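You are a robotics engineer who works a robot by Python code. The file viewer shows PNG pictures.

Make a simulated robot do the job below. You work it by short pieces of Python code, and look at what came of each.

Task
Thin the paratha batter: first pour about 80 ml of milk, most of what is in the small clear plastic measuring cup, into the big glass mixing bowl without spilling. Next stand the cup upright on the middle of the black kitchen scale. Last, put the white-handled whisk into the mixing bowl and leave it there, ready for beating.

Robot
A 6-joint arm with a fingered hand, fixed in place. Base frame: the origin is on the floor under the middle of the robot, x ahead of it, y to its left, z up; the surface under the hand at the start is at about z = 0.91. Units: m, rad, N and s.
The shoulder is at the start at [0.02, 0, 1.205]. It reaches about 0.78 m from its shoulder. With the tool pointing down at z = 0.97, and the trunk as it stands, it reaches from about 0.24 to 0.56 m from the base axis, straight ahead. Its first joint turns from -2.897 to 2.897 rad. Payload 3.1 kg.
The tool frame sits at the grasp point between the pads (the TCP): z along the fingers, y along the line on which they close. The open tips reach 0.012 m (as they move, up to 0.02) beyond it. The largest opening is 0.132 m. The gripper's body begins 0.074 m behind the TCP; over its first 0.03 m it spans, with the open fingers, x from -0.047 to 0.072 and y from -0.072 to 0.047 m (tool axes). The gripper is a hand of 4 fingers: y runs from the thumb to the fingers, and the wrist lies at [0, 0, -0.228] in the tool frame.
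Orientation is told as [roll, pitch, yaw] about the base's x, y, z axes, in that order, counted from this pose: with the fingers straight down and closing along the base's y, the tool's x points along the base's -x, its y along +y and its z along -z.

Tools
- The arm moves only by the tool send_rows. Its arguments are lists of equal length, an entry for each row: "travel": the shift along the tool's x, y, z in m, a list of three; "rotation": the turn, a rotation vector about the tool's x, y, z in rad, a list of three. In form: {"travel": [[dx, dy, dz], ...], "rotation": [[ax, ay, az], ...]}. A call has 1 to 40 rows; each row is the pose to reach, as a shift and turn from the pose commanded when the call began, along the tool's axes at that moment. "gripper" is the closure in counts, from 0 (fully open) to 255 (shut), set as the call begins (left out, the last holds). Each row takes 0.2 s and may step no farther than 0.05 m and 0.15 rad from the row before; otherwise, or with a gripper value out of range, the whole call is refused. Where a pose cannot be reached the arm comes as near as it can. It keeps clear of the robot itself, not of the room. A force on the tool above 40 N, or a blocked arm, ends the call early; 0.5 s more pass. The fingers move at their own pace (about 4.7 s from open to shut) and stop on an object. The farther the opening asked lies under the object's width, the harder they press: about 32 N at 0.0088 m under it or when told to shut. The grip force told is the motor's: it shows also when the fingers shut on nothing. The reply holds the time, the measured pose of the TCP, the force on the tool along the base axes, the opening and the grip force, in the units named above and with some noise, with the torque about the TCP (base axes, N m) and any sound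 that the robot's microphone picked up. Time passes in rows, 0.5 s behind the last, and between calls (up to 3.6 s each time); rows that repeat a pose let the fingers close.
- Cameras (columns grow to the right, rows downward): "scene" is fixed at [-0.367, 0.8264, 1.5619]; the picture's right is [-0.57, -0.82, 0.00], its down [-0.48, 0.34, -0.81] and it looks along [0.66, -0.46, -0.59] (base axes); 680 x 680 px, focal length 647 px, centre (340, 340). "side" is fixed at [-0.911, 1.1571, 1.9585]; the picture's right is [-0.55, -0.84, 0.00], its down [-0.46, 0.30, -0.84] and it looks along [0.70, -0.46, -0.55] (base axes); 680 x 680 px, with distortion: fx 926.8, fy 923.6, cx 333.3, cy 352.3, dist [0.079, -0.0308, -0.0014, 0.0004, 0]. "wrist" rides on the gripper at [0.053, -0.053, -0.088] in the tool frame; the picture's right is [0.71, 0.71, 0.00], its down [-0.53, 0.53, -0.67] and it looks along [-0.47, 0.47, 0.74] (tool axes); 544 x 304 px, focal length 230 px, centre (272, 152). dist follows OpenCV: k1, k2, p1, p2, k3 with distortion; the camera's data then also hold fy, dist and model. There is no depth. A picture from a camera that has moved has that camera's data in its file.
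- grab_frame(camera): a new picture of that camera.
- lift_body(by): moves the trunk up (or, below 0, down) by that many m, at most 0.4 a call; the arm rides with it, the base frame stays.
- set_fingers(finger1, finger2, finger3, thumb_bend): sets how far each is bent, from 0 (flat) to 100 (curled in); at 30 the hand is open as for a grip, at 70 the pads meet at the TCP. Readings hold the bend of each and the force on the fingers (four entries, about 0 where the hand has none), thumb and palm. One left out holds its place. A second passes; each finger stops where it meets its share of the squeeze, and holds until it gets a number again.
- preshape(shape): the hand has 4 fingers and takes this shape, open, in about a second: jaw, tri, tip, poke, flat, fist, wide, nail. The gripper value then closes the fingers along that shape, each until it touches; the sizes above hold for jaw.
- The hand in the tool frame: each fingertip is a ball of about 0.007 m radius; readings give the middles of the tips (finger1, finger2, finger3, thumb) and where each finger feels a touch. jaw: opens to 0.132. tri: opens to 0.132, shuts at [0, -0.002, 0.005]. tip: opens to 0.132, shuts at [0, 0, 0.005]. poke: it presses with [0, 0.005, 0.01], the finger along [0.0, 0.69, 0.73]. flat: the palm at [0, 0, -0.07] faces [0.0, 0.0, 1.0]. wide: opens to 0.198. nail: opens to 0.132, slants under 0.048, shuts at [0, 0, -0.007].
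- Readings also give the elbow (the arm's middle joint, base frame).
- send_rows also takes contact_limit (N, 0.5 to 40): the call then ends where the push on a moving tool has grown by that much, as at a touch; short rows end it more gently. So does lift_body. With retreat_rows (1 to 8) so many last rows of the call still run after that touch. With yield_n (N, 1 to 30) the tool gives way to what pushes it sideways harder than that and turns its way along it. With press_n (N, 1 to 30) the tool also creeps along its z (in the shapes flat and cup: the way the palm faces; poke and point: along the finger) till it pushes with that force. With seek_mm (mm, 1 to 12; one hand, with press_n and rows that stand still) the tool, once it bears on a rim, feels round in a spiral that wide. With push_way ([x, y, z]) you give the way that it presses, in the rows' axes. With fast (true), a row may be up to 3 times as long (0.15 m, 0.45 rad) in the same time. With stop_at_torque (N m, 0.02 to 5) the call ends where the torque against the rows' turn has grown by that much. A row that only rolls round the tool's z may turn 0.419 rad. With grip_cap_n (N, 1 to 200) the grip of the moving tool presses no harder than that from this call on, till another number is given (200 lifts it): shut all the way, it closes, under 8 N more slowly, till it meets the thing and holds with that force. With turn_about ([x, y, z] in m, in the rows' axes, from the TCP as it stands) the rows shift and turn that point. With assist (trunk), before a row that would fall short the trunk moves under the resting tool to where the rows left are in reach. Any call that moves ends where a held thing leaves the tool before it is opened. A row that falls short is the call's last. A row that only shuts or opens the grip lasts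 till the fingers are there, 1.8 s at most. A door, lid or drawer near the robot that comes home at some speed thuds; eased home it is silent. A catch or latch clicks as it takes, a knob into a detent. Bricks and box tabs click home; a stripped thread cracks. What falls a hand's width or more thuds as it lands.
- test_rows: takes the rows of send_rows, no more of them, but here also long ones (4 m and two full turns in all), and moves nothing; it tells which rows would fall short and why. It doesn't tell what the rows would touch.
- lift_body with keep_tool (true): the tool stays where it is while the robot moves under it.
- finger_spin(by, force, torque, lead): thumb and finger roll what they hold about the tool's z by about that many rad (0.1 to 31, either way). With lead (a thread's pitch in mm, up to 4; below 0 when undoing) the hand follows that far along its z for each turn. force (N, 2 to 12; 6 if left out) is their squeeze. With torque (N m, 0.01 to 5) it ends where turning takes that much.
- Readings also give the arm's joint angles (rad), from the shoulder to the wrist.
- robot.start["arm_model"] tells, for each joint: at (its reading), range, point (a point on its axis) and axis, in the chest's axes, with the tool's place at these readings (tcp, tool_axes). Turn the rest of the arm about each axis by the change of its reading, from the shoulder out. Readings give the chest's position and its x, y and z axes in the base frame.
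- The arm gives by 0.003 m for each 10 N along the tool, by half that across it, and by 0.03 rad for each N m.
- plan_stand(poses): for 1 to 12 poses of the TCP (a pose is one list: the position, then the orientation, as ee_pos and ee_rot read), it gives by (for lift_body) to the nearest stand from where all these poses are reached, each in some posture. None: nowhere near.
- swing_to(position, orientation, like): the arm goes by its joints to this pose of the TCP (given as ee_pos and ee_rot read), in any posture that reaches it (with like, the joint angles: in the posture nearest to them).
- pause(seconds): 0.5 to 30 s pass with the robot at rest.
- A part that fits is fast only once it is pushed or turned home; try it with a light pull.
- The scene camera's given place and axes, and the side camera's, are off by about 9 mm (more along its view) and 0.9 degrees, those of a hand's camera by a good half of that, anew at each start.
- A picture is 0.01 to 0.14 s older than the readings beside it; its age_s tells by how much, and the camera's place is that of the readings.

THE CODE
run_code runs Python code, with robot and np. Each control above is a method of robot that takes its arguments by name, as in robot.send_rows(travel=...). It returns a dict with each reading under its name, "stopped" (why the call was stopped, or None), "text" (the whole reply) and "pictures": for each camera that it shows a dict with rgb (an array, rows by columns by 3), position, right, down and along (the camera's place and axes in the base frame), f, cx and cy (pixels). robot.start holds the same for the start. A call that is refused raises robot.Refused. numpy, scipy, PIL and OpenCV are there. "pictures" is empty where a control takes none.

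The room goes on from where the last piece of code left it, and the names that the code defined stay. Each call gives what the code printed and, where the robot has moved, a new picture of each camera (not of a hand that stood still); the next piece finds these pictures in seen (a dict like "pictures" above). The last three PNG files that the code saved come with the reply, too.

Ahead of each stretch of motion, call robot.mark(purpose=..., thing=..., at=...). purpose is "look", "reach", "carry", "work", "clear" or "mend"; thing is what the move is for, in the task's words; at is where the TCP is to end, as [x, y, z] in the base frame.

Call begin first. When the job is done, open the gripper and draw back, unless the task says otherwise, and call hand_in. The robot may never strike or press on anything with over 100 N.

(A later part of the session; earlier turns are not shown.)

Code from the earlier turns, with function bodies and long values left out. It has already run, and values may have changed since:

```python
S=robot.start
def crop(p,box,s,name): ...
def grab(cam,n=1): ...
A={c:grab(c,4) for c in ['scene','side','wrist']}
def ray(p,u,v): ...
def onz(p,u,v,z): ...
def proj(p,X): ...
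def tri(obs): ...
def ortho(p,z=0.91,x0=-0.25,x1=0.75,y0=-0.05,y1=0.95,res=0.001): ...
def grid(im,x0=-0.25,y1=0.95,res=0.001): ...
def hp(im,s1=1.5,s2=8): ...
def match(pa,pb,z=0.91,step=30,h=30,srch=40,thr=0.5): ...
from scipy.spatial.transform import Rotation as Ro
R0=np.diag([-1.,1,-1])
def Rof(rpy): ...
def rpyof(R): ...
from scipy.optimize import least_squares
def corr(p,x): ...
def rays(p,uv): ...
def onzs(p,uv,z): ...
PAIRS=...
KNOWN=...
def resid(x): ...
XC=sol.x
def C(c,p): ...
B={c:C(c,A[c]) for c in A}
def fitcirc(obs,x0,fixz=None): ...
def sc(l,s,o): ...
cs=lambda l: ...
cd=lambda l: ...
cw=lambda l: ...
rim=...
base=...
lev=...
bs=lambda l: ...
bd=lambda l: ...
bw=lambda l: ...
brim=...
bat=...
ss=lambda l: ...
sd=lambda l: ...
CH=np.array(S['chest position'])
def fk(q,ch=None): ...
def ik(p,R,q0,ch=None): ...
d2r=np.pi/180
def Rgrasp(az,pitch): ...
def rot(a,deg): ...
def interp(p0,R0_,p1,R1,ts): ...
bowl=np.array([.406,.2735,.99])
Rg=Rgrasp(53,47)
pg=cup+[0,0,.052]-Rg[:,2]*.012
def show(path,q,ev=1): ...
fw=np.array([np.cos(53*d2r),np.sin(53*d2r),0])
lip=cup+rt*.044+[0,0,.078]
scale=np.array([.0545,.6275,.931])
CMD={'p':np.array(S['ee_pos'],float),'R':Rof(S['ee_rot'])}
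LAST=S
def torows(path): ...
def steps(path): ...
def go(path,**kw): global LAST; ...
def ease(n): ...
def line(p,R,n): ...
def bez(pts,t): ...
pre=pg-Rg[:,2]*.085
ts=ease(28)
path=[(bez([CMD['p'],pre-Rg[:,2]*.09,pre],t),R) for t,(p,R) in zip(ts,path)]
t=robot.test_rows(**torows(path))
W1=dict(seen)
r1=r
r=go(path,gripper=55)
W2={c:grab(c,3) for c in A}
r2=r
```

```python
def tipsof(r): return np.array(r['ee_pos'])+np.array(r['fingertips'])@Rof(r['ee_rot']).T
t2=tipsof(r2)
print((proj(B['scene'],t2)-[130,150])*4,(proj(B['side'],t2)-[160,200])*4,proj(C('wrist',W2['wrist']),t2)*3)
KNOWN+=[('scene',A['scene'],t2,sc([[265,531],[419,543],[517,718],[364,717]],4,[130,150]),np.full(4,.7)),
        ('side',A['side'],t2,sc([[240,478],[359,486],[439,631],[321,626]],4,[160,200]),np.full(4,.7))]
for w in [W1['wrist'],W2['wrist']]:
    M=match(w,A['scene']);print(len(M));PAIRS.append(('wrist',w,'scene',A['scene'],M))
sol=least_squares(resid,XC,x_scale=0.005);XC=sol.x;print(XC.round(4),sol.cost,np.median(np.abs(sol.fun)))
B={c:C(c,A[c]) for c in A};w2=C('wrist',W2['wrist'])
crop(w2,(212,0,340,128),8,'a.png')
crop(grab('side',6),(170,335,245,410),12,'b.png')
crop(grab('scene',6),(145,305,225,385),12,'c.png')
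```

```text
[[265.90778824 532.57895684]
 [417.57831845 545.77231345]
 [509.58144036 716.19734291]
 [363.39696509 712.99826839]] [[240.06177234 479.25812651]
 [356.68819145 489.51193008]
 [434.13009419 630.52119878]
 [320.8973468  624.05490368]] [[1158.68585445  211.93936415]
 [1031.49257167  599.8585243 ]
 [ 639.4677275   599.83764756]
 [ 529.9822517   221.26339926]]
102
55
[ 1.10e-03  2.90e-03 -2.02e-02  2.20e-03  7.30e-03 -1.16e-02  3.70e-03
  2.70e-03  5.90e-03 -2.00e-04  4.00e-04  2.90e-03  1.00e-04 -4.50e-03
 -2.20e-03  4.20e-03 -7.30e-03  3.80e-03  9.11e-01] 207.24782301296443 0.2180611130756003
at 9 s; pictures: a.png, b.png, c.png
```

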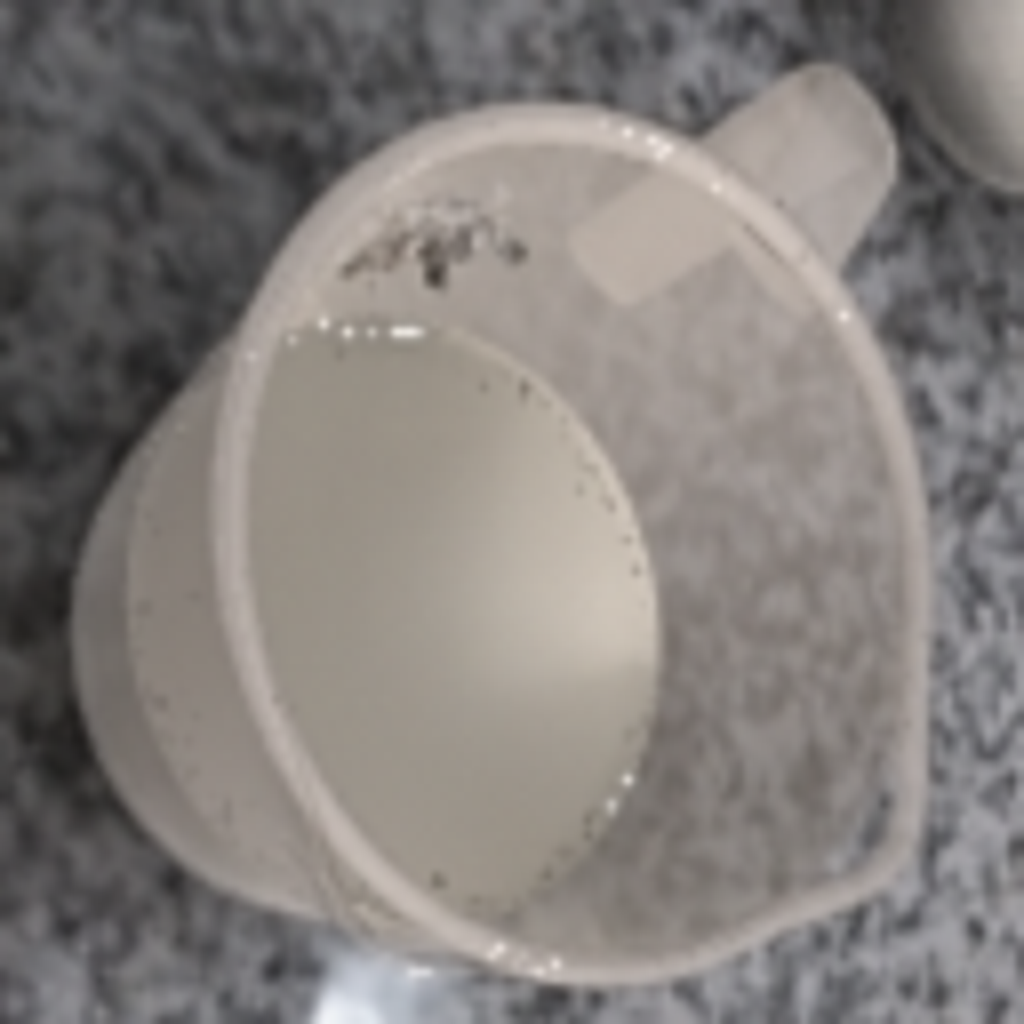

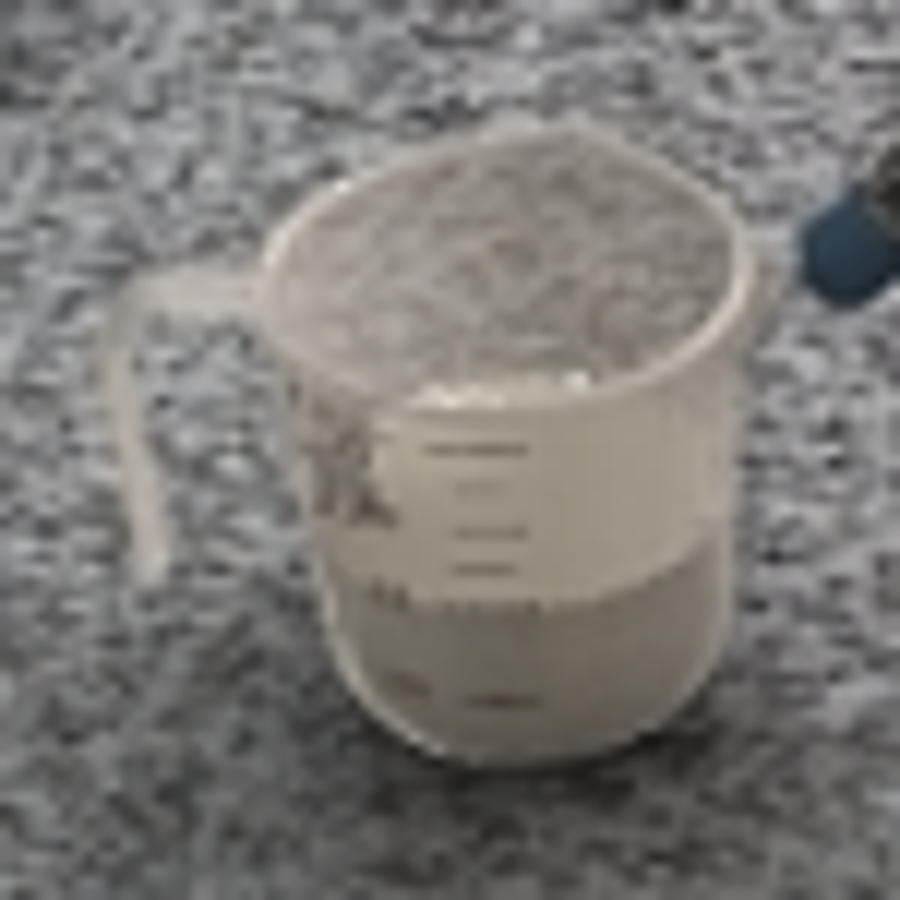

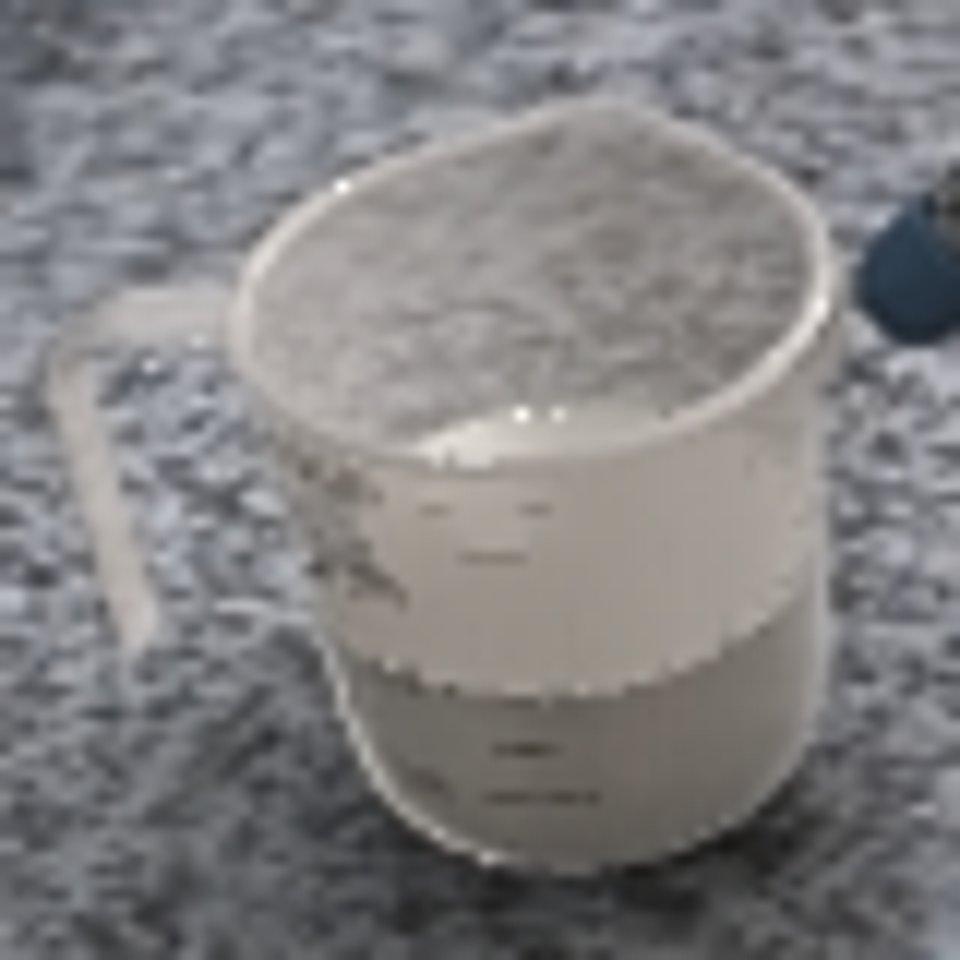

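```python
def rb(obs): return [(B[c],uv) for c,(p,uv) in zip(['scene','side','wrist'],obs)]
c2=lambda l:sc(l,8,[212,0])
rim2=c2([[540,122],[420,152],[320,235],[255,350],[230,500],[240,650],[300,790],[400,905],[500,952],[660,148],[770,222],[850,320],[900,440]])
lev2=c2([[400,328],[480,343],[560,400],[625,490],[660,620],[650,720],[615,805],[560,870],[128,600],[145,490],[145,710],[200,815],[290,340]])
base2=c2([[72,620],[82,560],[82,700],[125,790],[190,865]])
print('rim',fitcirc(rb(rim)+[(w2,rim2)],[.44,.56,.98,.035]),fitcirc(rb(rim),[.44,.56,.98,.035]),fitcirc([(w2,rim2)],[.44,.56,.98,.035],.9885))
print('lev',fitcirc(rb(lev)+[(w2,lev2)],[.44,.56,.95,.035]),fitcirc([(w2,lev2)],[.44,.56,.95,.035],.9465))
print('base',fitcirc(rb(base)+[(w2,base2)],[.44,.56,.91,.035]))
print('spout',tri([(B['scene'],*cs([525,190])),(B['side'],*cd([515,230])),(B['wrist'],*cw([213,610])),(w2,*c2([898,868]))]))
print('handle',tri([(B['scene'],*cs([212,550])),(B['side'],*cd([204,570])),(B['wrist'],*cw([402,585])),(w2,*c2([598,272]))]))
print('bowl',fitcirc(rb(brim),[.41,.27,.99,.1]),fitcirc(rb(bat),[.41,.27,.95,.08]))
i=0
for ca,pa,cb,pb,M in PAIRS:
    f=sol.fun[i:i+2*len(M)].reshape(-1,2);i+=2*len(M);print(ca,cb,f.mean(0).round(2),f.std(0).round(2))
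print(sol.fun[i:].round(1))
print(fk(np.array(r2['joint angles']),np.array(r2['chest position']))[0],r2['ee_pos'])
Rr=Rof(r2['ee_rot']);print(Rr.T@(W2['wrist']['position']-r2['ee_pos']),Rof(S['ee_rot']).T@(A['wrist']['position']-S['ee_pos']),Rof(r1['ee_rot']).T@(W1['wrist']['position']-r1['ee_pos']))
```

```text
rim (array([0.42445653, 0.551233  , 0.98900599, 0.03754765]), np.float64(0.0019113871159066528)) (array([0.42443626, 0.55134098, 0.98902706, 0.03752504]), np.float64(0.0018738606414126988)) (array([0.42482798, 0.55104965, 1.01775075, 0.03777458]), np.float64(0.0006031097835478352))
lev (array([0.42515079, 0.55133506, 0.9468277 , 0.03297139]), np.float64(0.0011972509961962682)) (array([0.42545028, 0.551681  , 0.95000222, 0.03309986]), np.float64(0.0008516892237951518))
base (array([0.42497474, 0.55255832, 0.91613783, 0.03001769]), np.float64(0.0014589936864267336))
spout (array([0.45977807, 0.52413249, 0.98830103]), [array([ 0.5, -0.2]), array([-0.8, -0.5]), array([ 0. , -0.4]), array([-0.5, -0.3])])
handle (array([0.46038986, 0.60085989, 0.92904148]), [array([-0.2, -0.1]), array([-0.2, -0.5]), array([-0.2, -0.3]), array([-0.9, -0.5])])
bowl (array([0.40303424, 0.27342776, 0.99031766, 0.10214833]), np.float64(0.003505081676303118)) (array([0.4049989 , 0.27408332, 0.94274439, 0.08423499]), np.float64(0.0025447604646508387))
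wrist scene [-0.05  0.08] [0.36 0.25]
wrist side [-0.06  0.08] [0.28 0.23]
scene side [-0.04 -0.01] [0.41 0.45]
wrist scene [ 0.18 -1.12] [0.63 0.24]
wrist scene [-0.12 -0.07] [0.23 0.2 ]
[-1.4  1.1  0.2 -0.4 -0.1 -0.1 -0.6  0.5 -1.1  0.5  0.1 -0.4 -0.4  0.1
 -1.4  1.  -2.5  1.8 -2.8 -0.1 -1.  -1.   0.5  2.1  1.  -0.8 -0.3 -0.2
 -2.7 -2.3  0.2 -3.2  0.4 -0.6 -0.7  0.2 -1.8 -1.5  0.2 -2.1  0.2  0.6
 -2.5  0.2  0.8 -1.3  0.7  0.5  0.7 -0.   0.   0.3  0.  -1.5 -0.6  0.8
 -1.5  0.8  0.3]
[0.38386585 0.49558096 1.03912925] [0.3847, 0.4968, 1.0382]
[ 0.05237548 -0.05340202 -0.08629556] [ 0.05584717 -0.05303077 -0.08739411] [ 0.05341817 -0.05312415 -0.08538726]
at 9 s; pictures: none, as the robot has not moved
```

```python
cup=np.array([.4252,.5512,.911]);bowl=np.array([.4045,.2737,.990])
CMD['p']=np.array([.3847,.4972,1.0365])
pg=cup+[0,0,.053]-Rg[:,2]*.005
robot.mark(purpose='reach',thing='small clear plastic measuring cup',at=pg.tolist())
r3=r=go(line(pg,Rg,10),grip_cap_n=18)
W3={c:grab(c,2) for c in A}
print(tipsof(r).round(4))
crop(W3['wrist'],(0,0,544,304),3,'a.png')
crop(W3['scene'],(130,260,280,410),7,'b.png')
```

```text
time: 11.1
ee_pos: [0.4236, 0.5485, 0.9667]
ee_rot: [0.002, 0.748, -2.213]
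force: [0.2, -0.1, 0.4]
ft_torque: [-0.02, 0.0, -0.01]
opening: 0.1022
gripper_force: 0.0
shape: jaw
bend: [39.0, 39.0, 39.0, 40.0]
finger forces: [0.1, 0.0, 0.0, 0.0, 0.1, 0.0]
fingertips: [[0.0581, 0.0001, 0.0055], [-0.0003, 0.0582, 0.0049], [-0.0581, -0.0001, 0.005], [0.0001, -0.0576, 0.0045]]
joint angles: [-0.939, 1.033, 0.0, 0.812, -0.014, 0.545, 1.592]
elbow: [0.168, 0.2048, 1.1776]
joints allow a turn about the tool's z of: [1.396, -4.538]
trunk travel left (down, up): [-0.189, 0.196]
chest position: [0.0013, 0.0023, 1.0661]
chest axes: [[1.0, 0.0, -0.0011], [0.0, 1.0, -0.0021], [0.0011, 0.0021, 1.0]]
err [ 0.0005  0.     -0.001 ] [-0.003  0.     0.002]
[[0.4514 0.5855 1.0022]
 [0.472  0.5161 0.963 ]
 [0.4001 0.5172 0.9235]
 [0.3794 0.5856 0.9634]]
at 11 s; pictures: scene, wrist, side, a.png, b.png
```

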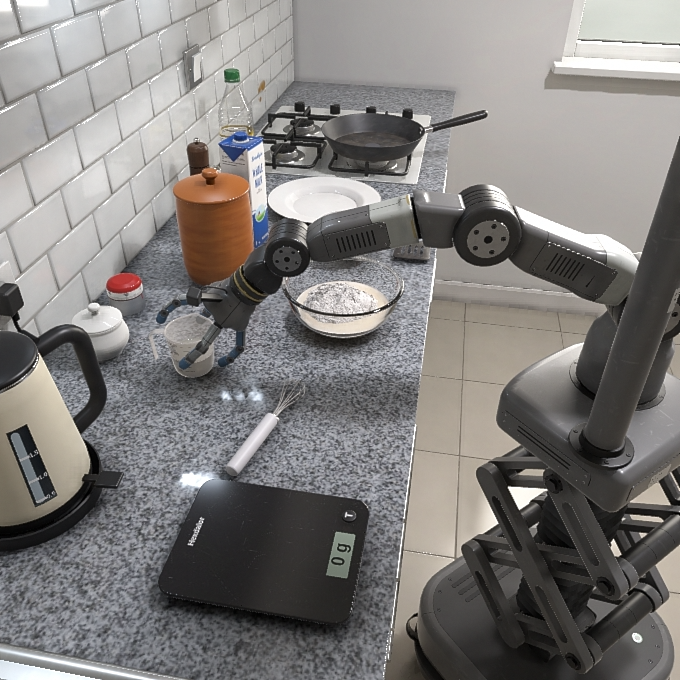

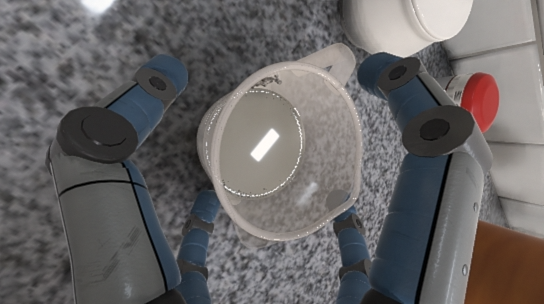

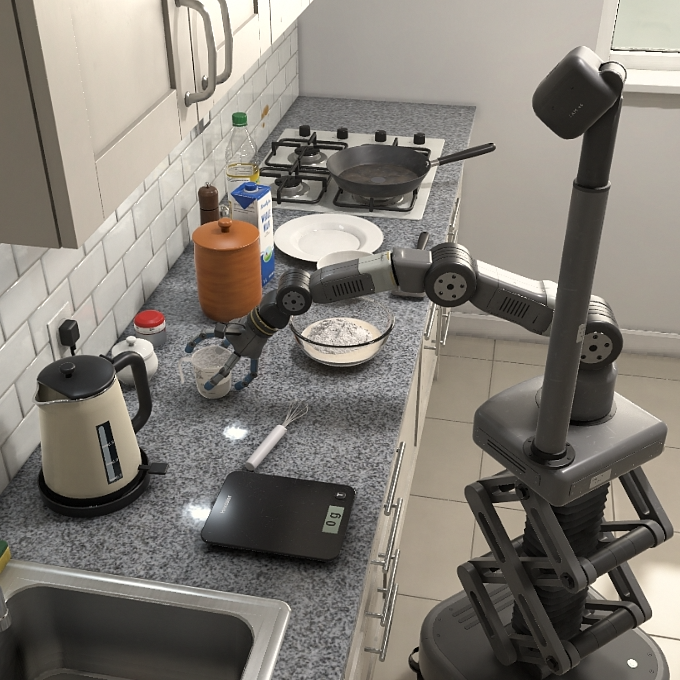

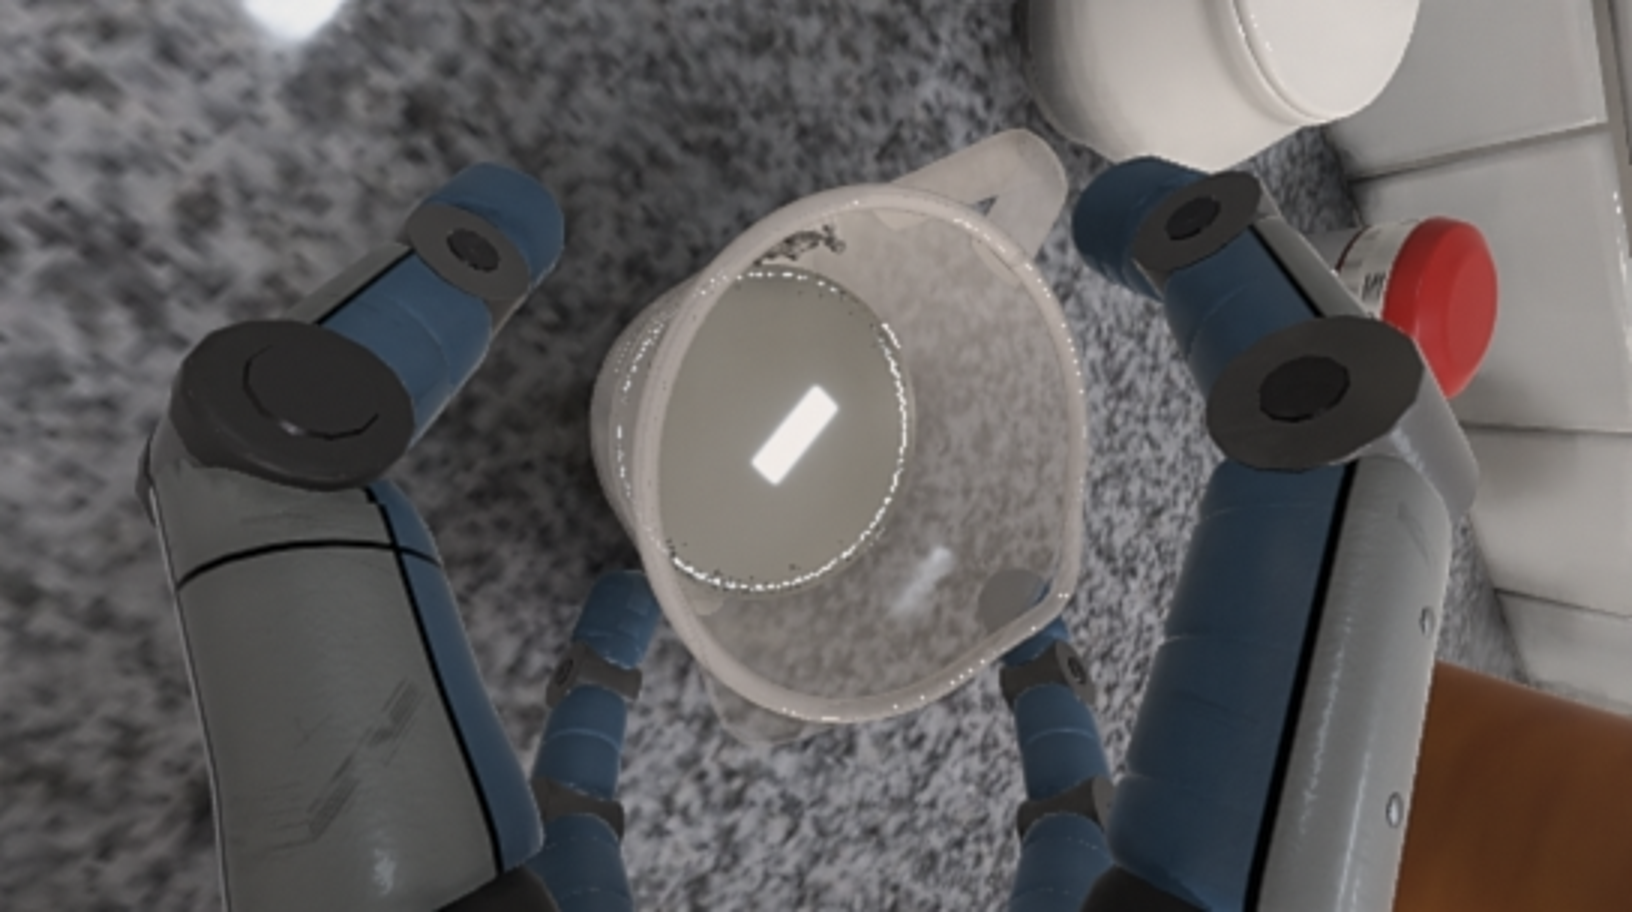

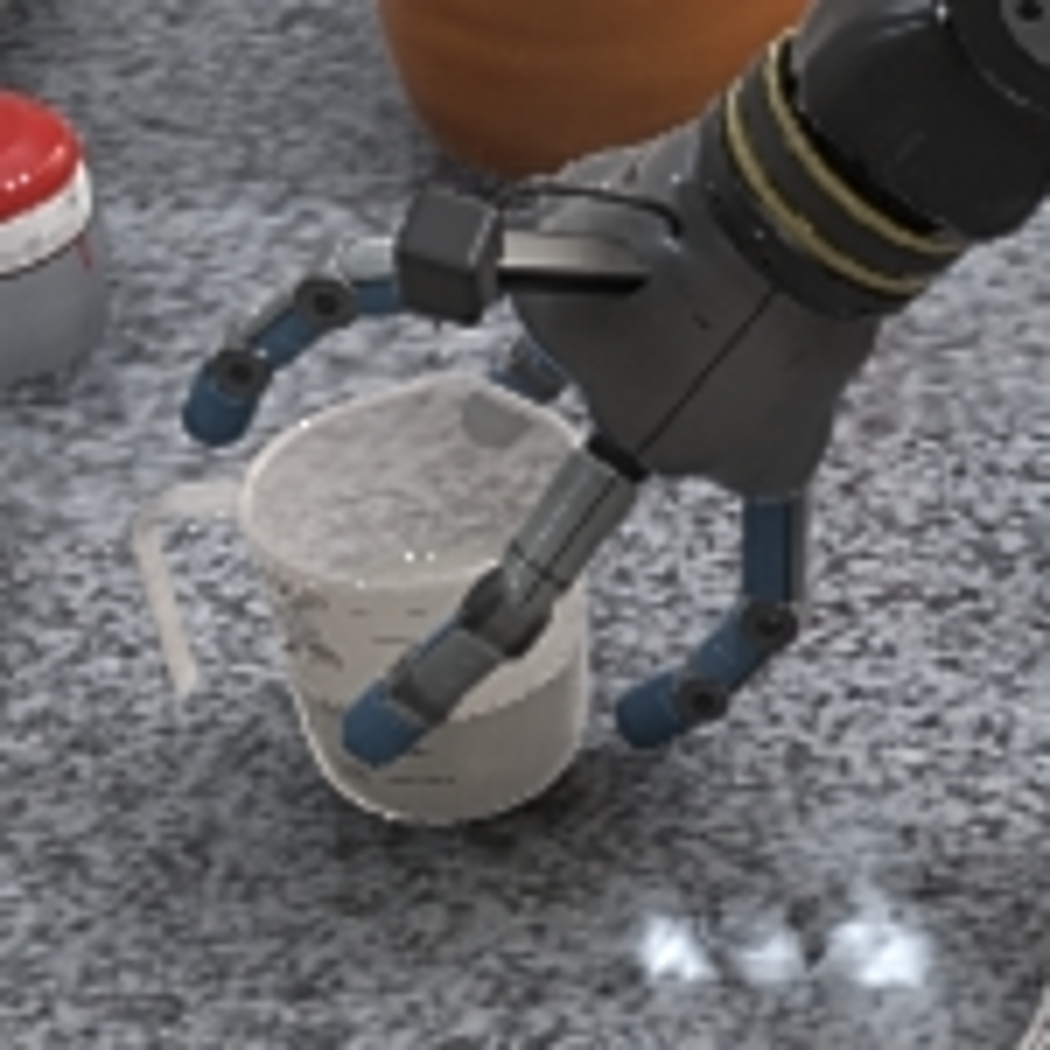

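```python
w3=C('wrist',W3['wrist'])
rim3=np.array([[870,195],[790,218],[715,280],[668,360],[647,450],[650,540],[685,625],[745,685],[800,707],[950,208],[1020,265],[1065,345]])/3
print(fitcirc([(w3,rim3)],[.42,.55,.98,.035],.9888),fitcirc([(w3,rim3),(w2,rim2)],[.42,.55,.98,.035]))
lev3=np.array([[770,265],[830,275],[885,325],[914,420],[895,505],[840,570],[760,597],[700,582]])/3
print(fitcirc([(w3,lev3)],[.42,.55,.98,.035],.9467))
CAMT=np.array([.053,-.053,-.088])
Rr=Rof(r3['ee_rot']);print(W3['wrist']['position']-Rr@CAMT+Rr[:,2]*.005)
print((proj(B['scene'],tipsof(r3))-[130,260])*7)
Rg2=Rgrasp(40,47);pg2=cup+[0,0,.053]-Rg2[:,2]*.005
ch=np.array(r3['chest position']);q=np.array(r3['joint angles'])
for p in [pg2,pg2+[0,0,.02],pg2+[-.005,-.015,.06]]: print(ik(p,Rg2,q,ch))
print(robot.test_rows(**torows(line(pg2,Rg2,4)+[(pg2+[0,0,.02],Rg2),(pg2+[-.005,-.015,.06],Rg2)]))['text'])
```

```text
(array([0.42404351, 0.55148299, 0.98000458, 0.03648026]), np.float64(0.0003270843082630523)) (array([0.42544952, 0.55123019, 0.98726264, 0.03769095]), np.float64(0.0010503357760170765))
(array([0.42542231, 0.55157565, 0.98230782, 0.03258278]), np.float64(0.00045234702757284556))
[0.42546418 0.55052844 0.9629549 ]
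[[214.63780362 425.60058524]
 [484.97107199 429.73527071]
 [633.02197971 718.84584835]
 [370.67831455 731.03776907]]
(array([-1.0074749 ,  1.09576844,  0.        ,  0.70524518, -0.35212488,
        0.64585983,  2.08575539]), np.float64(9.485606129334787e-08))
(array([-1.00747343,  1.08305343,  0.        ,  0.65645621, -0.32653055,
        0.70386313,  2.05298771]), np.float64(8.466196456061685e-08))
(array([-1.00013031,  0.94950536,  0.        ,  0.76613877, -0.31109756,
        0.72425377,  2.03104842]), np.float64(7.648586116130038e-08))
every row is in reach
fingertips at the last pose, as now bent (base frame): [[0.452, 0.563, 1.063], [0.457, 0.492, 1.023], [0.387, 0.509, 0.984], [0.383, 0.58, 1.023]]
at 11 s; pictures: scene, wrist, side
```

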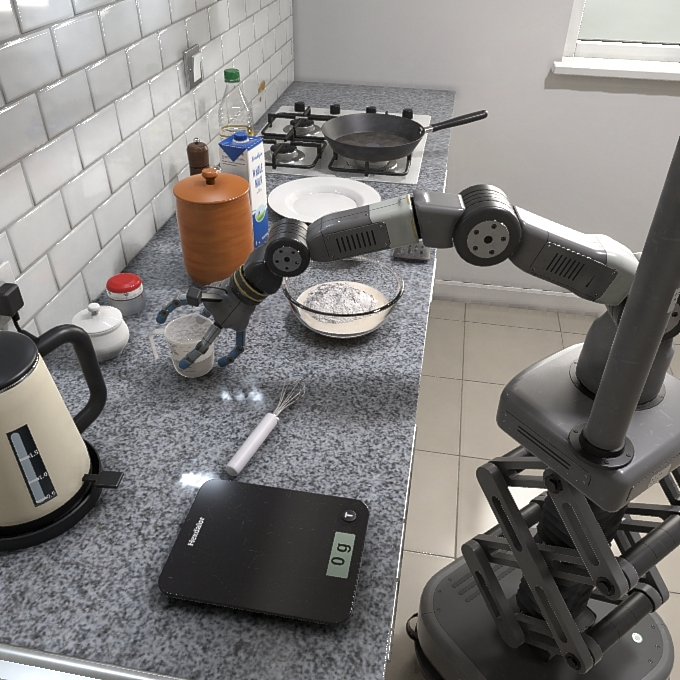

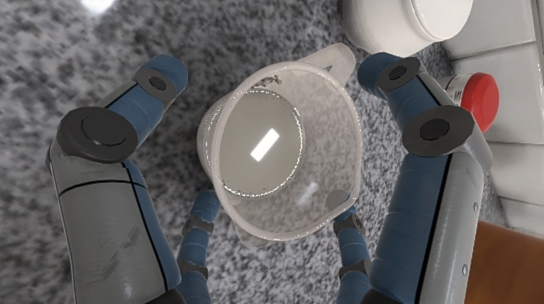

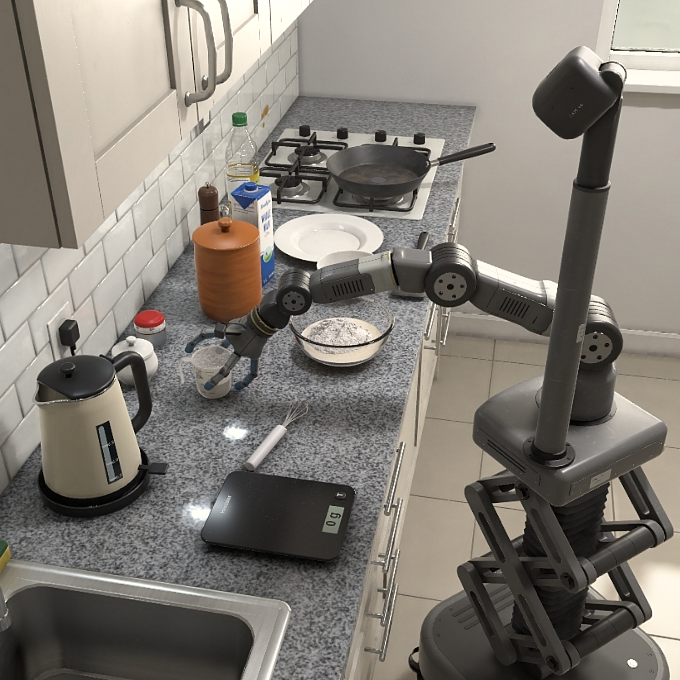

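```python
robot.mark(purpose='reach',thing='small clear plastic measuring cup',at=pg2.tolist())
r=go(line(pg2,Rg2,4),grip_cap_n=18)
r4=r=robot.set_fingers(finger2=70,thumb_bend=70);print(r['text'])
W4={c:grab(c,2) for c in A}
crop(W4['wrist'],(0,0,544,304),3,'a.png')
crop(W4['scene'],(130,260,280,410),7,'b.png')
```

```text
time: 12.1
ee_pos: [0.4223, 0.5492, 0.9667]
ee_rot: [-0.002, 0.75, -2.443]
force: [-0.3, 0.1, 0.2]
ft_torque: [0.01, 0.02, 0.01]
opening: 0.1022
gripper_force: 0.0
shape: jaw
bend: [39.0, 39.0, 39.0, 40.0]
finger forces: [0.0, 0.1, 0.0, 0.0, 0.0, 0.1]
fingertips: [[0.0581, 0.0001, 0.0055], [-0.0003, 0.0582, 0.0049], [-0.0581, -0.0001, 0.005], [0.0001, -0.0576, 0.0045]]
joint angles: [-1.007, 1.075, 0.0, 0.733, -0.353, 0.634, 2.089]
elbow: [0.1581, 0.2141, 1.1663]
joints allow a turn about the tool's z of: [0.873, -5.061]
trunk travel left (down, up): [-0.189, 0.196]
chest position: [0.0011, 0.0023, 1.0661]
chest axes: [[1.0, 0.0, -0.0009], [0.0, 1.0, -0.0022], [0.0009, 0.0022, 1.0]]
err [-0.0003  0.0002 -0.001 ] [0.001 0.001 0.002]
time: 13.4
ee_pos: [0.422, 0.5493, 0.967]
ee_rot: [-0.002, 0.752, -2.441]
force: [-0.4, -0.2, 0.4]
mean force: [-0.3, -0.14, -0.05]
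ft_torque: [-0.01, -0.01, 0.02]
opening: 0.0501
gripper_force: 5.9
shape: fingers
bend: [39.0, 42.0, 39.0, 63.0]
finger forces: [0.1, 5.6, 0.0, 0.1, 6.0, 0.1]
fingertips: [[0.0581, 0.0001, 0.0055], [-0.0006, 0.0509, 0.0102], [-0.0581, -0.0001, 0.005], [-0.0001, -0.0288, 0.0103]]
touch: [-, [0.0001, 0.0471, 0.0104], -, [-0.0014, -0.0251, 0.0085]]
joint angles: [-1.007, 1.075, 0.0, 0.733, -0.353, 0.634, 2.087]
elbow: [0.1589, 0.2186, 1.1668]
trunk travel left (down, up): [-0.189, 0.196]
chest position: [0.001, 0.0022, 1.0661]
chest axes: [[1.0, 0.0, -0.0008], [0.0, 1.0, -0.002], [0.0008, 0.002, 1.0]]
at 13 s; pictures: scene, wrist, side, a.png, b.png
```

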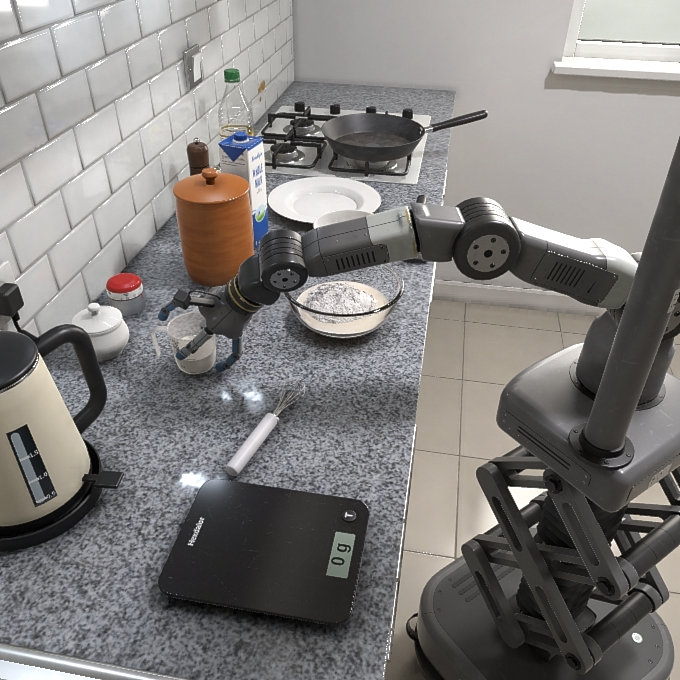

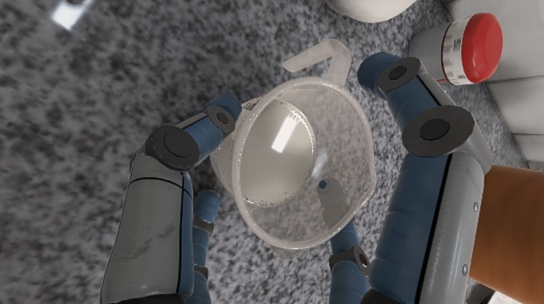

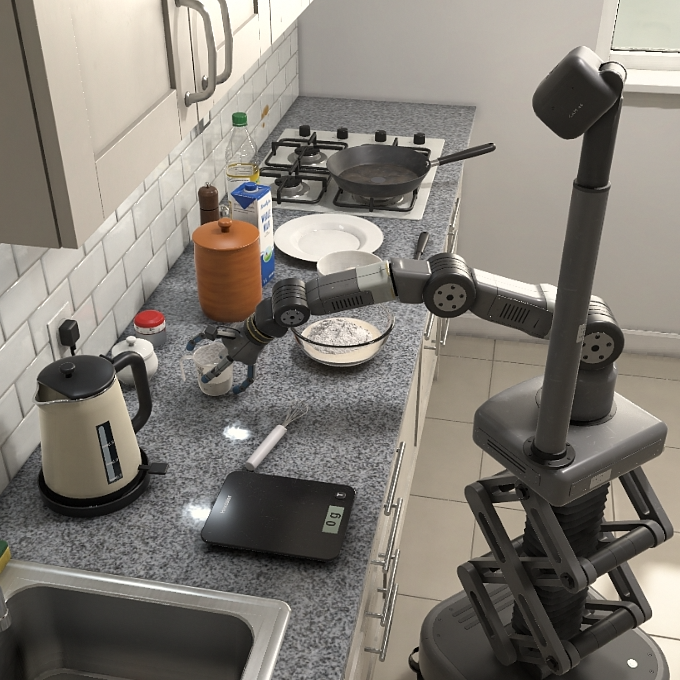

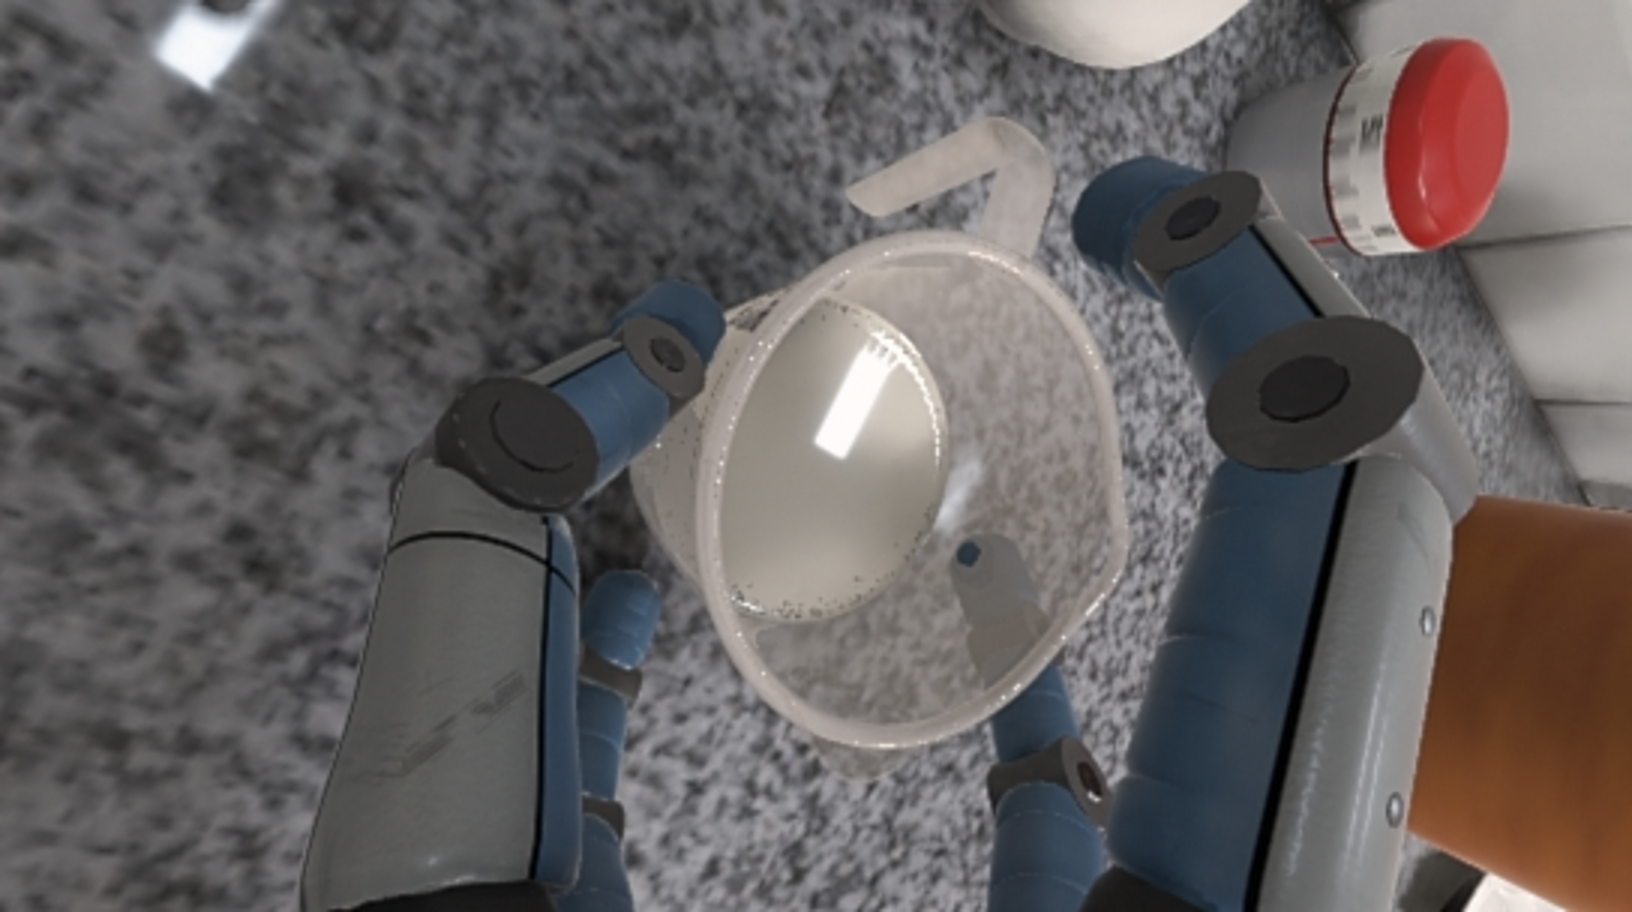

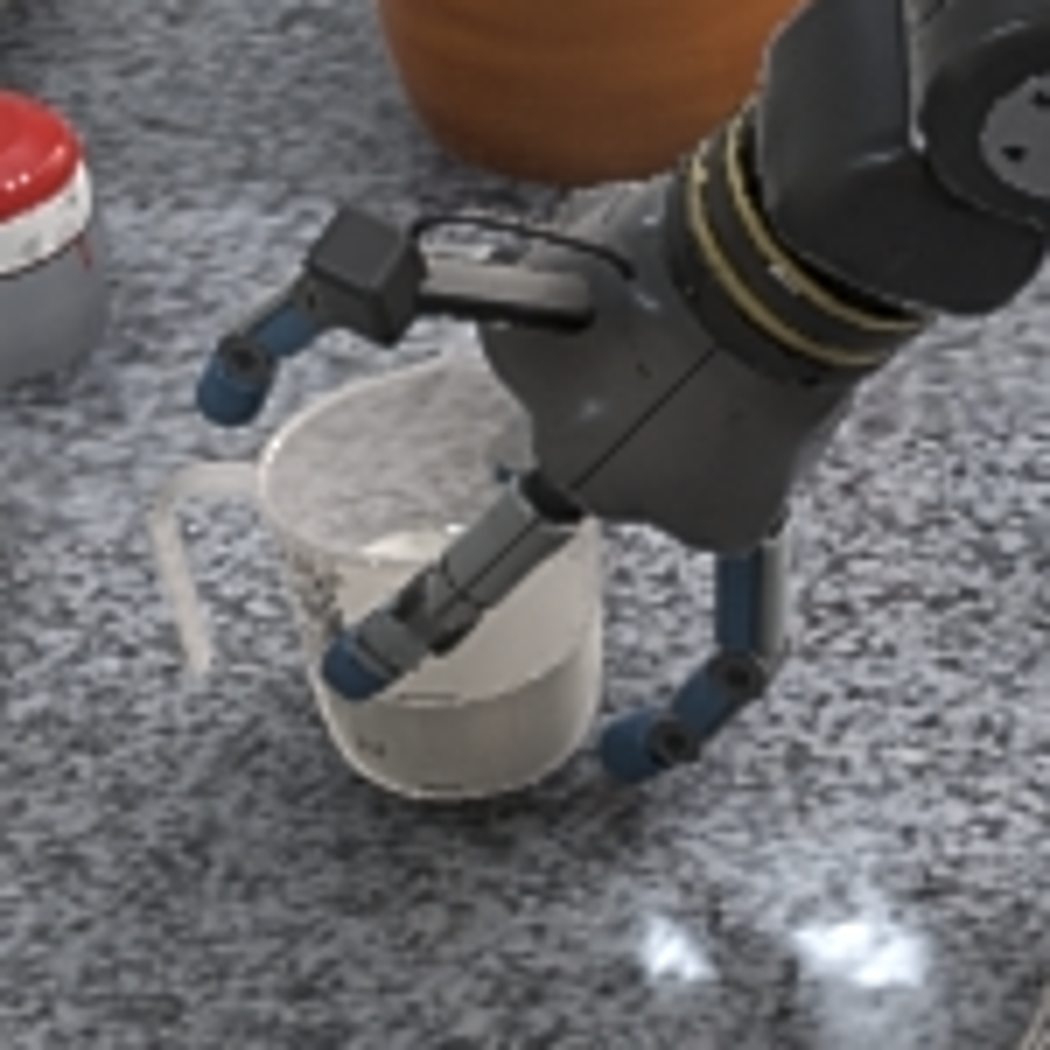

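```python
w4=C('wrist',W4['wrist'])
crop(w4,(200,30,390,270),4.4,'a.png')
rim4=np.array([[930,242],[850,260],[780,318],[735,390],[710,480],[715,570],[745,660],[800,715],[880,740],[990,255],[1055,300],[1095,360]])/3
RR,HH=.0368,.0772
def fitcup(obs,x0):
    def f(x):
        R=Ro.from_rotvec(x[3:]).as_matrix();r=[]
        for p,rimuv,pts in obs:
            if rimuv is not None:
                a=np.linspace(0,2*np.pi,1440);cu=proj(p,x[:3]+np.c_[RR*np.cos(a),RR*np.sin(a),np.full(len(a),HH)]@R.T)
                for u in rimuv:
                    i=min(np.argmin(np.linalg.norm(cu-u,axis=1)),len(a)-2);t=cu[i+1]-cu[i];t/=np.linalg.norm(t);e=u-cu[i];r.append(t[0]*e[1]-t[1]*e[0])
            for X,u in pts: r+=list(proj(p,x[:3]+R@X)[0]-u)
        return np.array(r)
    s=least_squares(f,x0,diff_step=None,x_scale=[.001]*3+[.02]*3);R=Ro.from_rotvec(s.x[3:]).as_matrix()
    return s.x[:3],R,np.abs(s.fun).max()
Rc0=rot([0,0,1],-37.5)
SP=Rc0.T@(np.array([0.45978,0.52413,0.9883])-cup);HT=Rc0.T@(np.array([0.46039,0.60086,0.92904])-cup);print(SP,HT)
x0=np.r_[cup,0,0,-37.5*d2r]
s7=lambda l:sc(l,7,[130,260])
for nm,obs in [('w2',[(w2,rim2,[(SP,c2([898,868])),(HT,c2([598,272]))])]),
  ('w3',[(w3,rim3,[(SP,np.array([1066,592])/3),(HT,np.array([880,215])/3)])]),
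  ('w4',[(w4,rim4,[(SP,np.array([1119,558])/3),(HT,np.array([860,205])/3)])]),
  ('s3',[(B['scene'],s7([[245,490],[280,550],[360,582],[420,582],[300,428]]),[(SP,s7([460,374])),(HT,s7([186,692]))])]),
  ('s4',[(B['scene'],s7([[262,470],[295,528],[370,557],[430,558],[320,405]]),[(HT,s7([200,670]))])]),
  ('both4',[(w4,rim4,[(SP,np.array([1119,558])/3),(HT,np.array([860,205])/3)]),(B['scene'],s7([[262,470],[295,528],[370,557],[430,558],[320,405]]),[(HT,s7([200,670]))])])]:
    p,R,e=fitcup(obs,x0);print(nm,p.round(4),(p+R[:,2]*HH).round(4),Ro.from_matrix(R).as_euler('xyz',degrees=True).round(1),round(e,2))
print('tab',tri([(w2,*c2([385,945])),(w3,765/3,742/3),(B['scene'],*cs([682,345]))]))
```

```text
[ 0.04391333 -0.0004251   0.0773    ] [-0.00231299  0.06082024  0.01804   ]
w2 [0.4239 0.5501 0.9143] [0.4228 0.5505 0.9915] [  0.3  -0.8 -38. ] 0.73
w3 [0.4254 0.5498 0.9108] [0.4248 0.5515 0.988 ] [ -0.7  -1.2 -37.2] 2.71
w4 [0.4314 0.5437 0.9109] [0.4309 0.5456 0.9881] [ -0.9  -1.1 -35.5] 2.92
s3 [0.425  0.5507 0.9116] [0.4248 0.5512 0.9888] [ -0.2  -0.3 -36.6] 0.6
s4 [0.3493 0.5723 0.9668] [0.3524 0.5695 1.0439] [ -0.2   3.1 -45.7] 0.23
both4 [0.4312 0.5439 0.9111] [0.4309 0.5456 0.9883] [ -0.9  -0.9 -35.6] 3.17
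tab (array([0.40288204, 0.51641577, 0.98378245]), [array([-0.2,  0.5]), array([-3.3, -8.5]), array([ 1.2, -1.8])])
at 13 s; pictures: a.png
```

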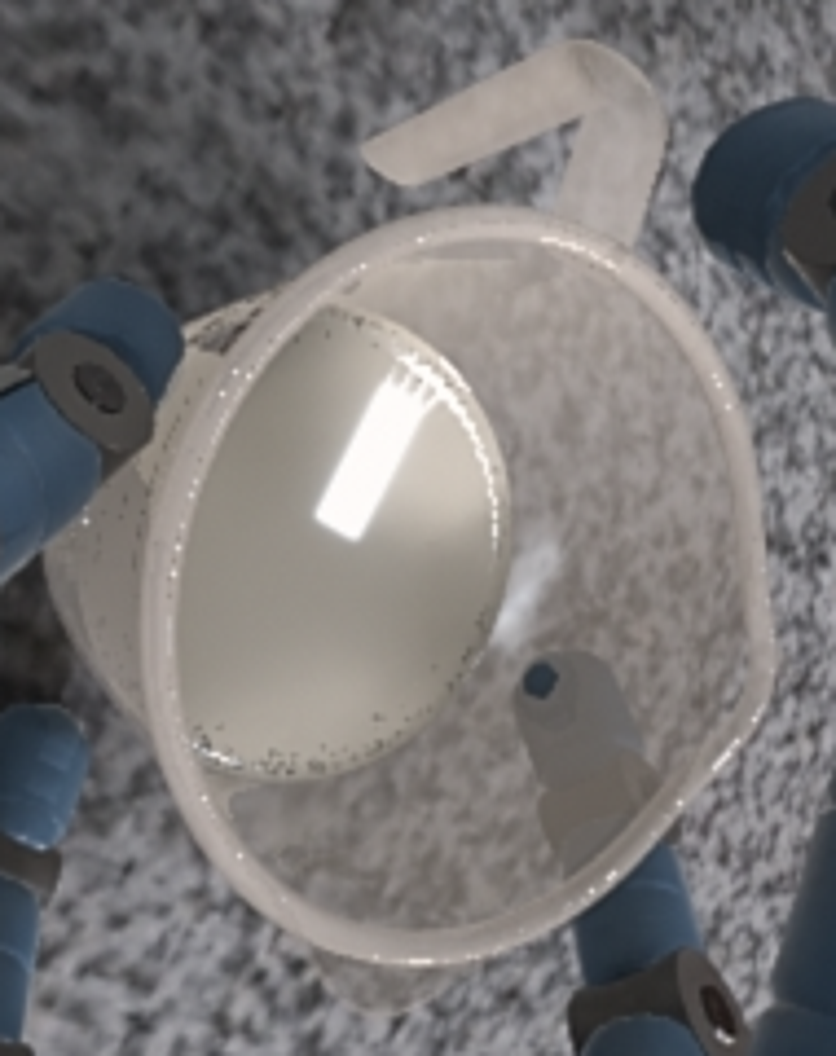

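```python
pl=pg2+[-.012,-.06,.10]
path=[(bez([pg2,pg2+[0,0,.06],pl],t),Rg2) for t in ease(11)]
print(robot.test_rows(**torows(path))['text'])
robot.mark(purpose='carry',thing='small clear plastic measuring cup',at=pl.tolist())
r5=r=go(path)
W5={c:grab(c,2) for c in A}
crop(W5['wrist'],(0,0,544,304),3,'a.png')
crop(W5['scene'],(140,200,290,350),7,'b.png')
```

```text
every row is in reach
fingertips at the last pose, as now bent (base frame): [[0.445, 0.518, 1.103], [0.448, 0.454, 1.06], [0.38, 0.464, 1.024], [0.398, 0.515, 1.059]]
time: 16.0
ee_pos: [0.41, 0.4897, 1.0667]
ee_rot: [-0.004, 0.751, -2.442]
force: [-0.1, 0.6, -1.3]
ft_torque: [0.01, 0.03, 0.01]
opening: 0.0506
gripper_force: 5.8
shape: fingers
bend: [39.0, 43.0, 39.0, 64.0]
finger forces: [0.0, 6.3, 0.1, 0.0, 6.1, 0.0]
fingertips: [[0.0581, 0.0001, 0.0055], [-0.0004, 0.0501, 0.0093], [-0.0581, -0.0001, 0.005], [-0.0001, -0.0288, 0.0103]]
touch: [-, [0.0, 0.0458, 0.0097], -, [0.0, -0.0253, 0.0095]]
joint angles: [-0.96, 0.686, 0.0, 1.089, -0.29, 0.651, 1.995]
elbow: [0.1359, 0.1668, 1.2557]
joints allow a turn about the tool's z of: [0.873, -4.887]
trunk travel left (down, up): [-0.189, 0.196]
chest position: [0.0012, 0.0021, 1.0661]
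chest axes: [[1.0, 0.0, -0.001], [0.0, 1.0, -0.002], [0.001, 0.002, 1.0]]
err [-0.0006  0.0007 -0.001 ] [0.003 0.001 0.004]
at 16 s; pictures: scene, wrist, side, a.png, b.png
```

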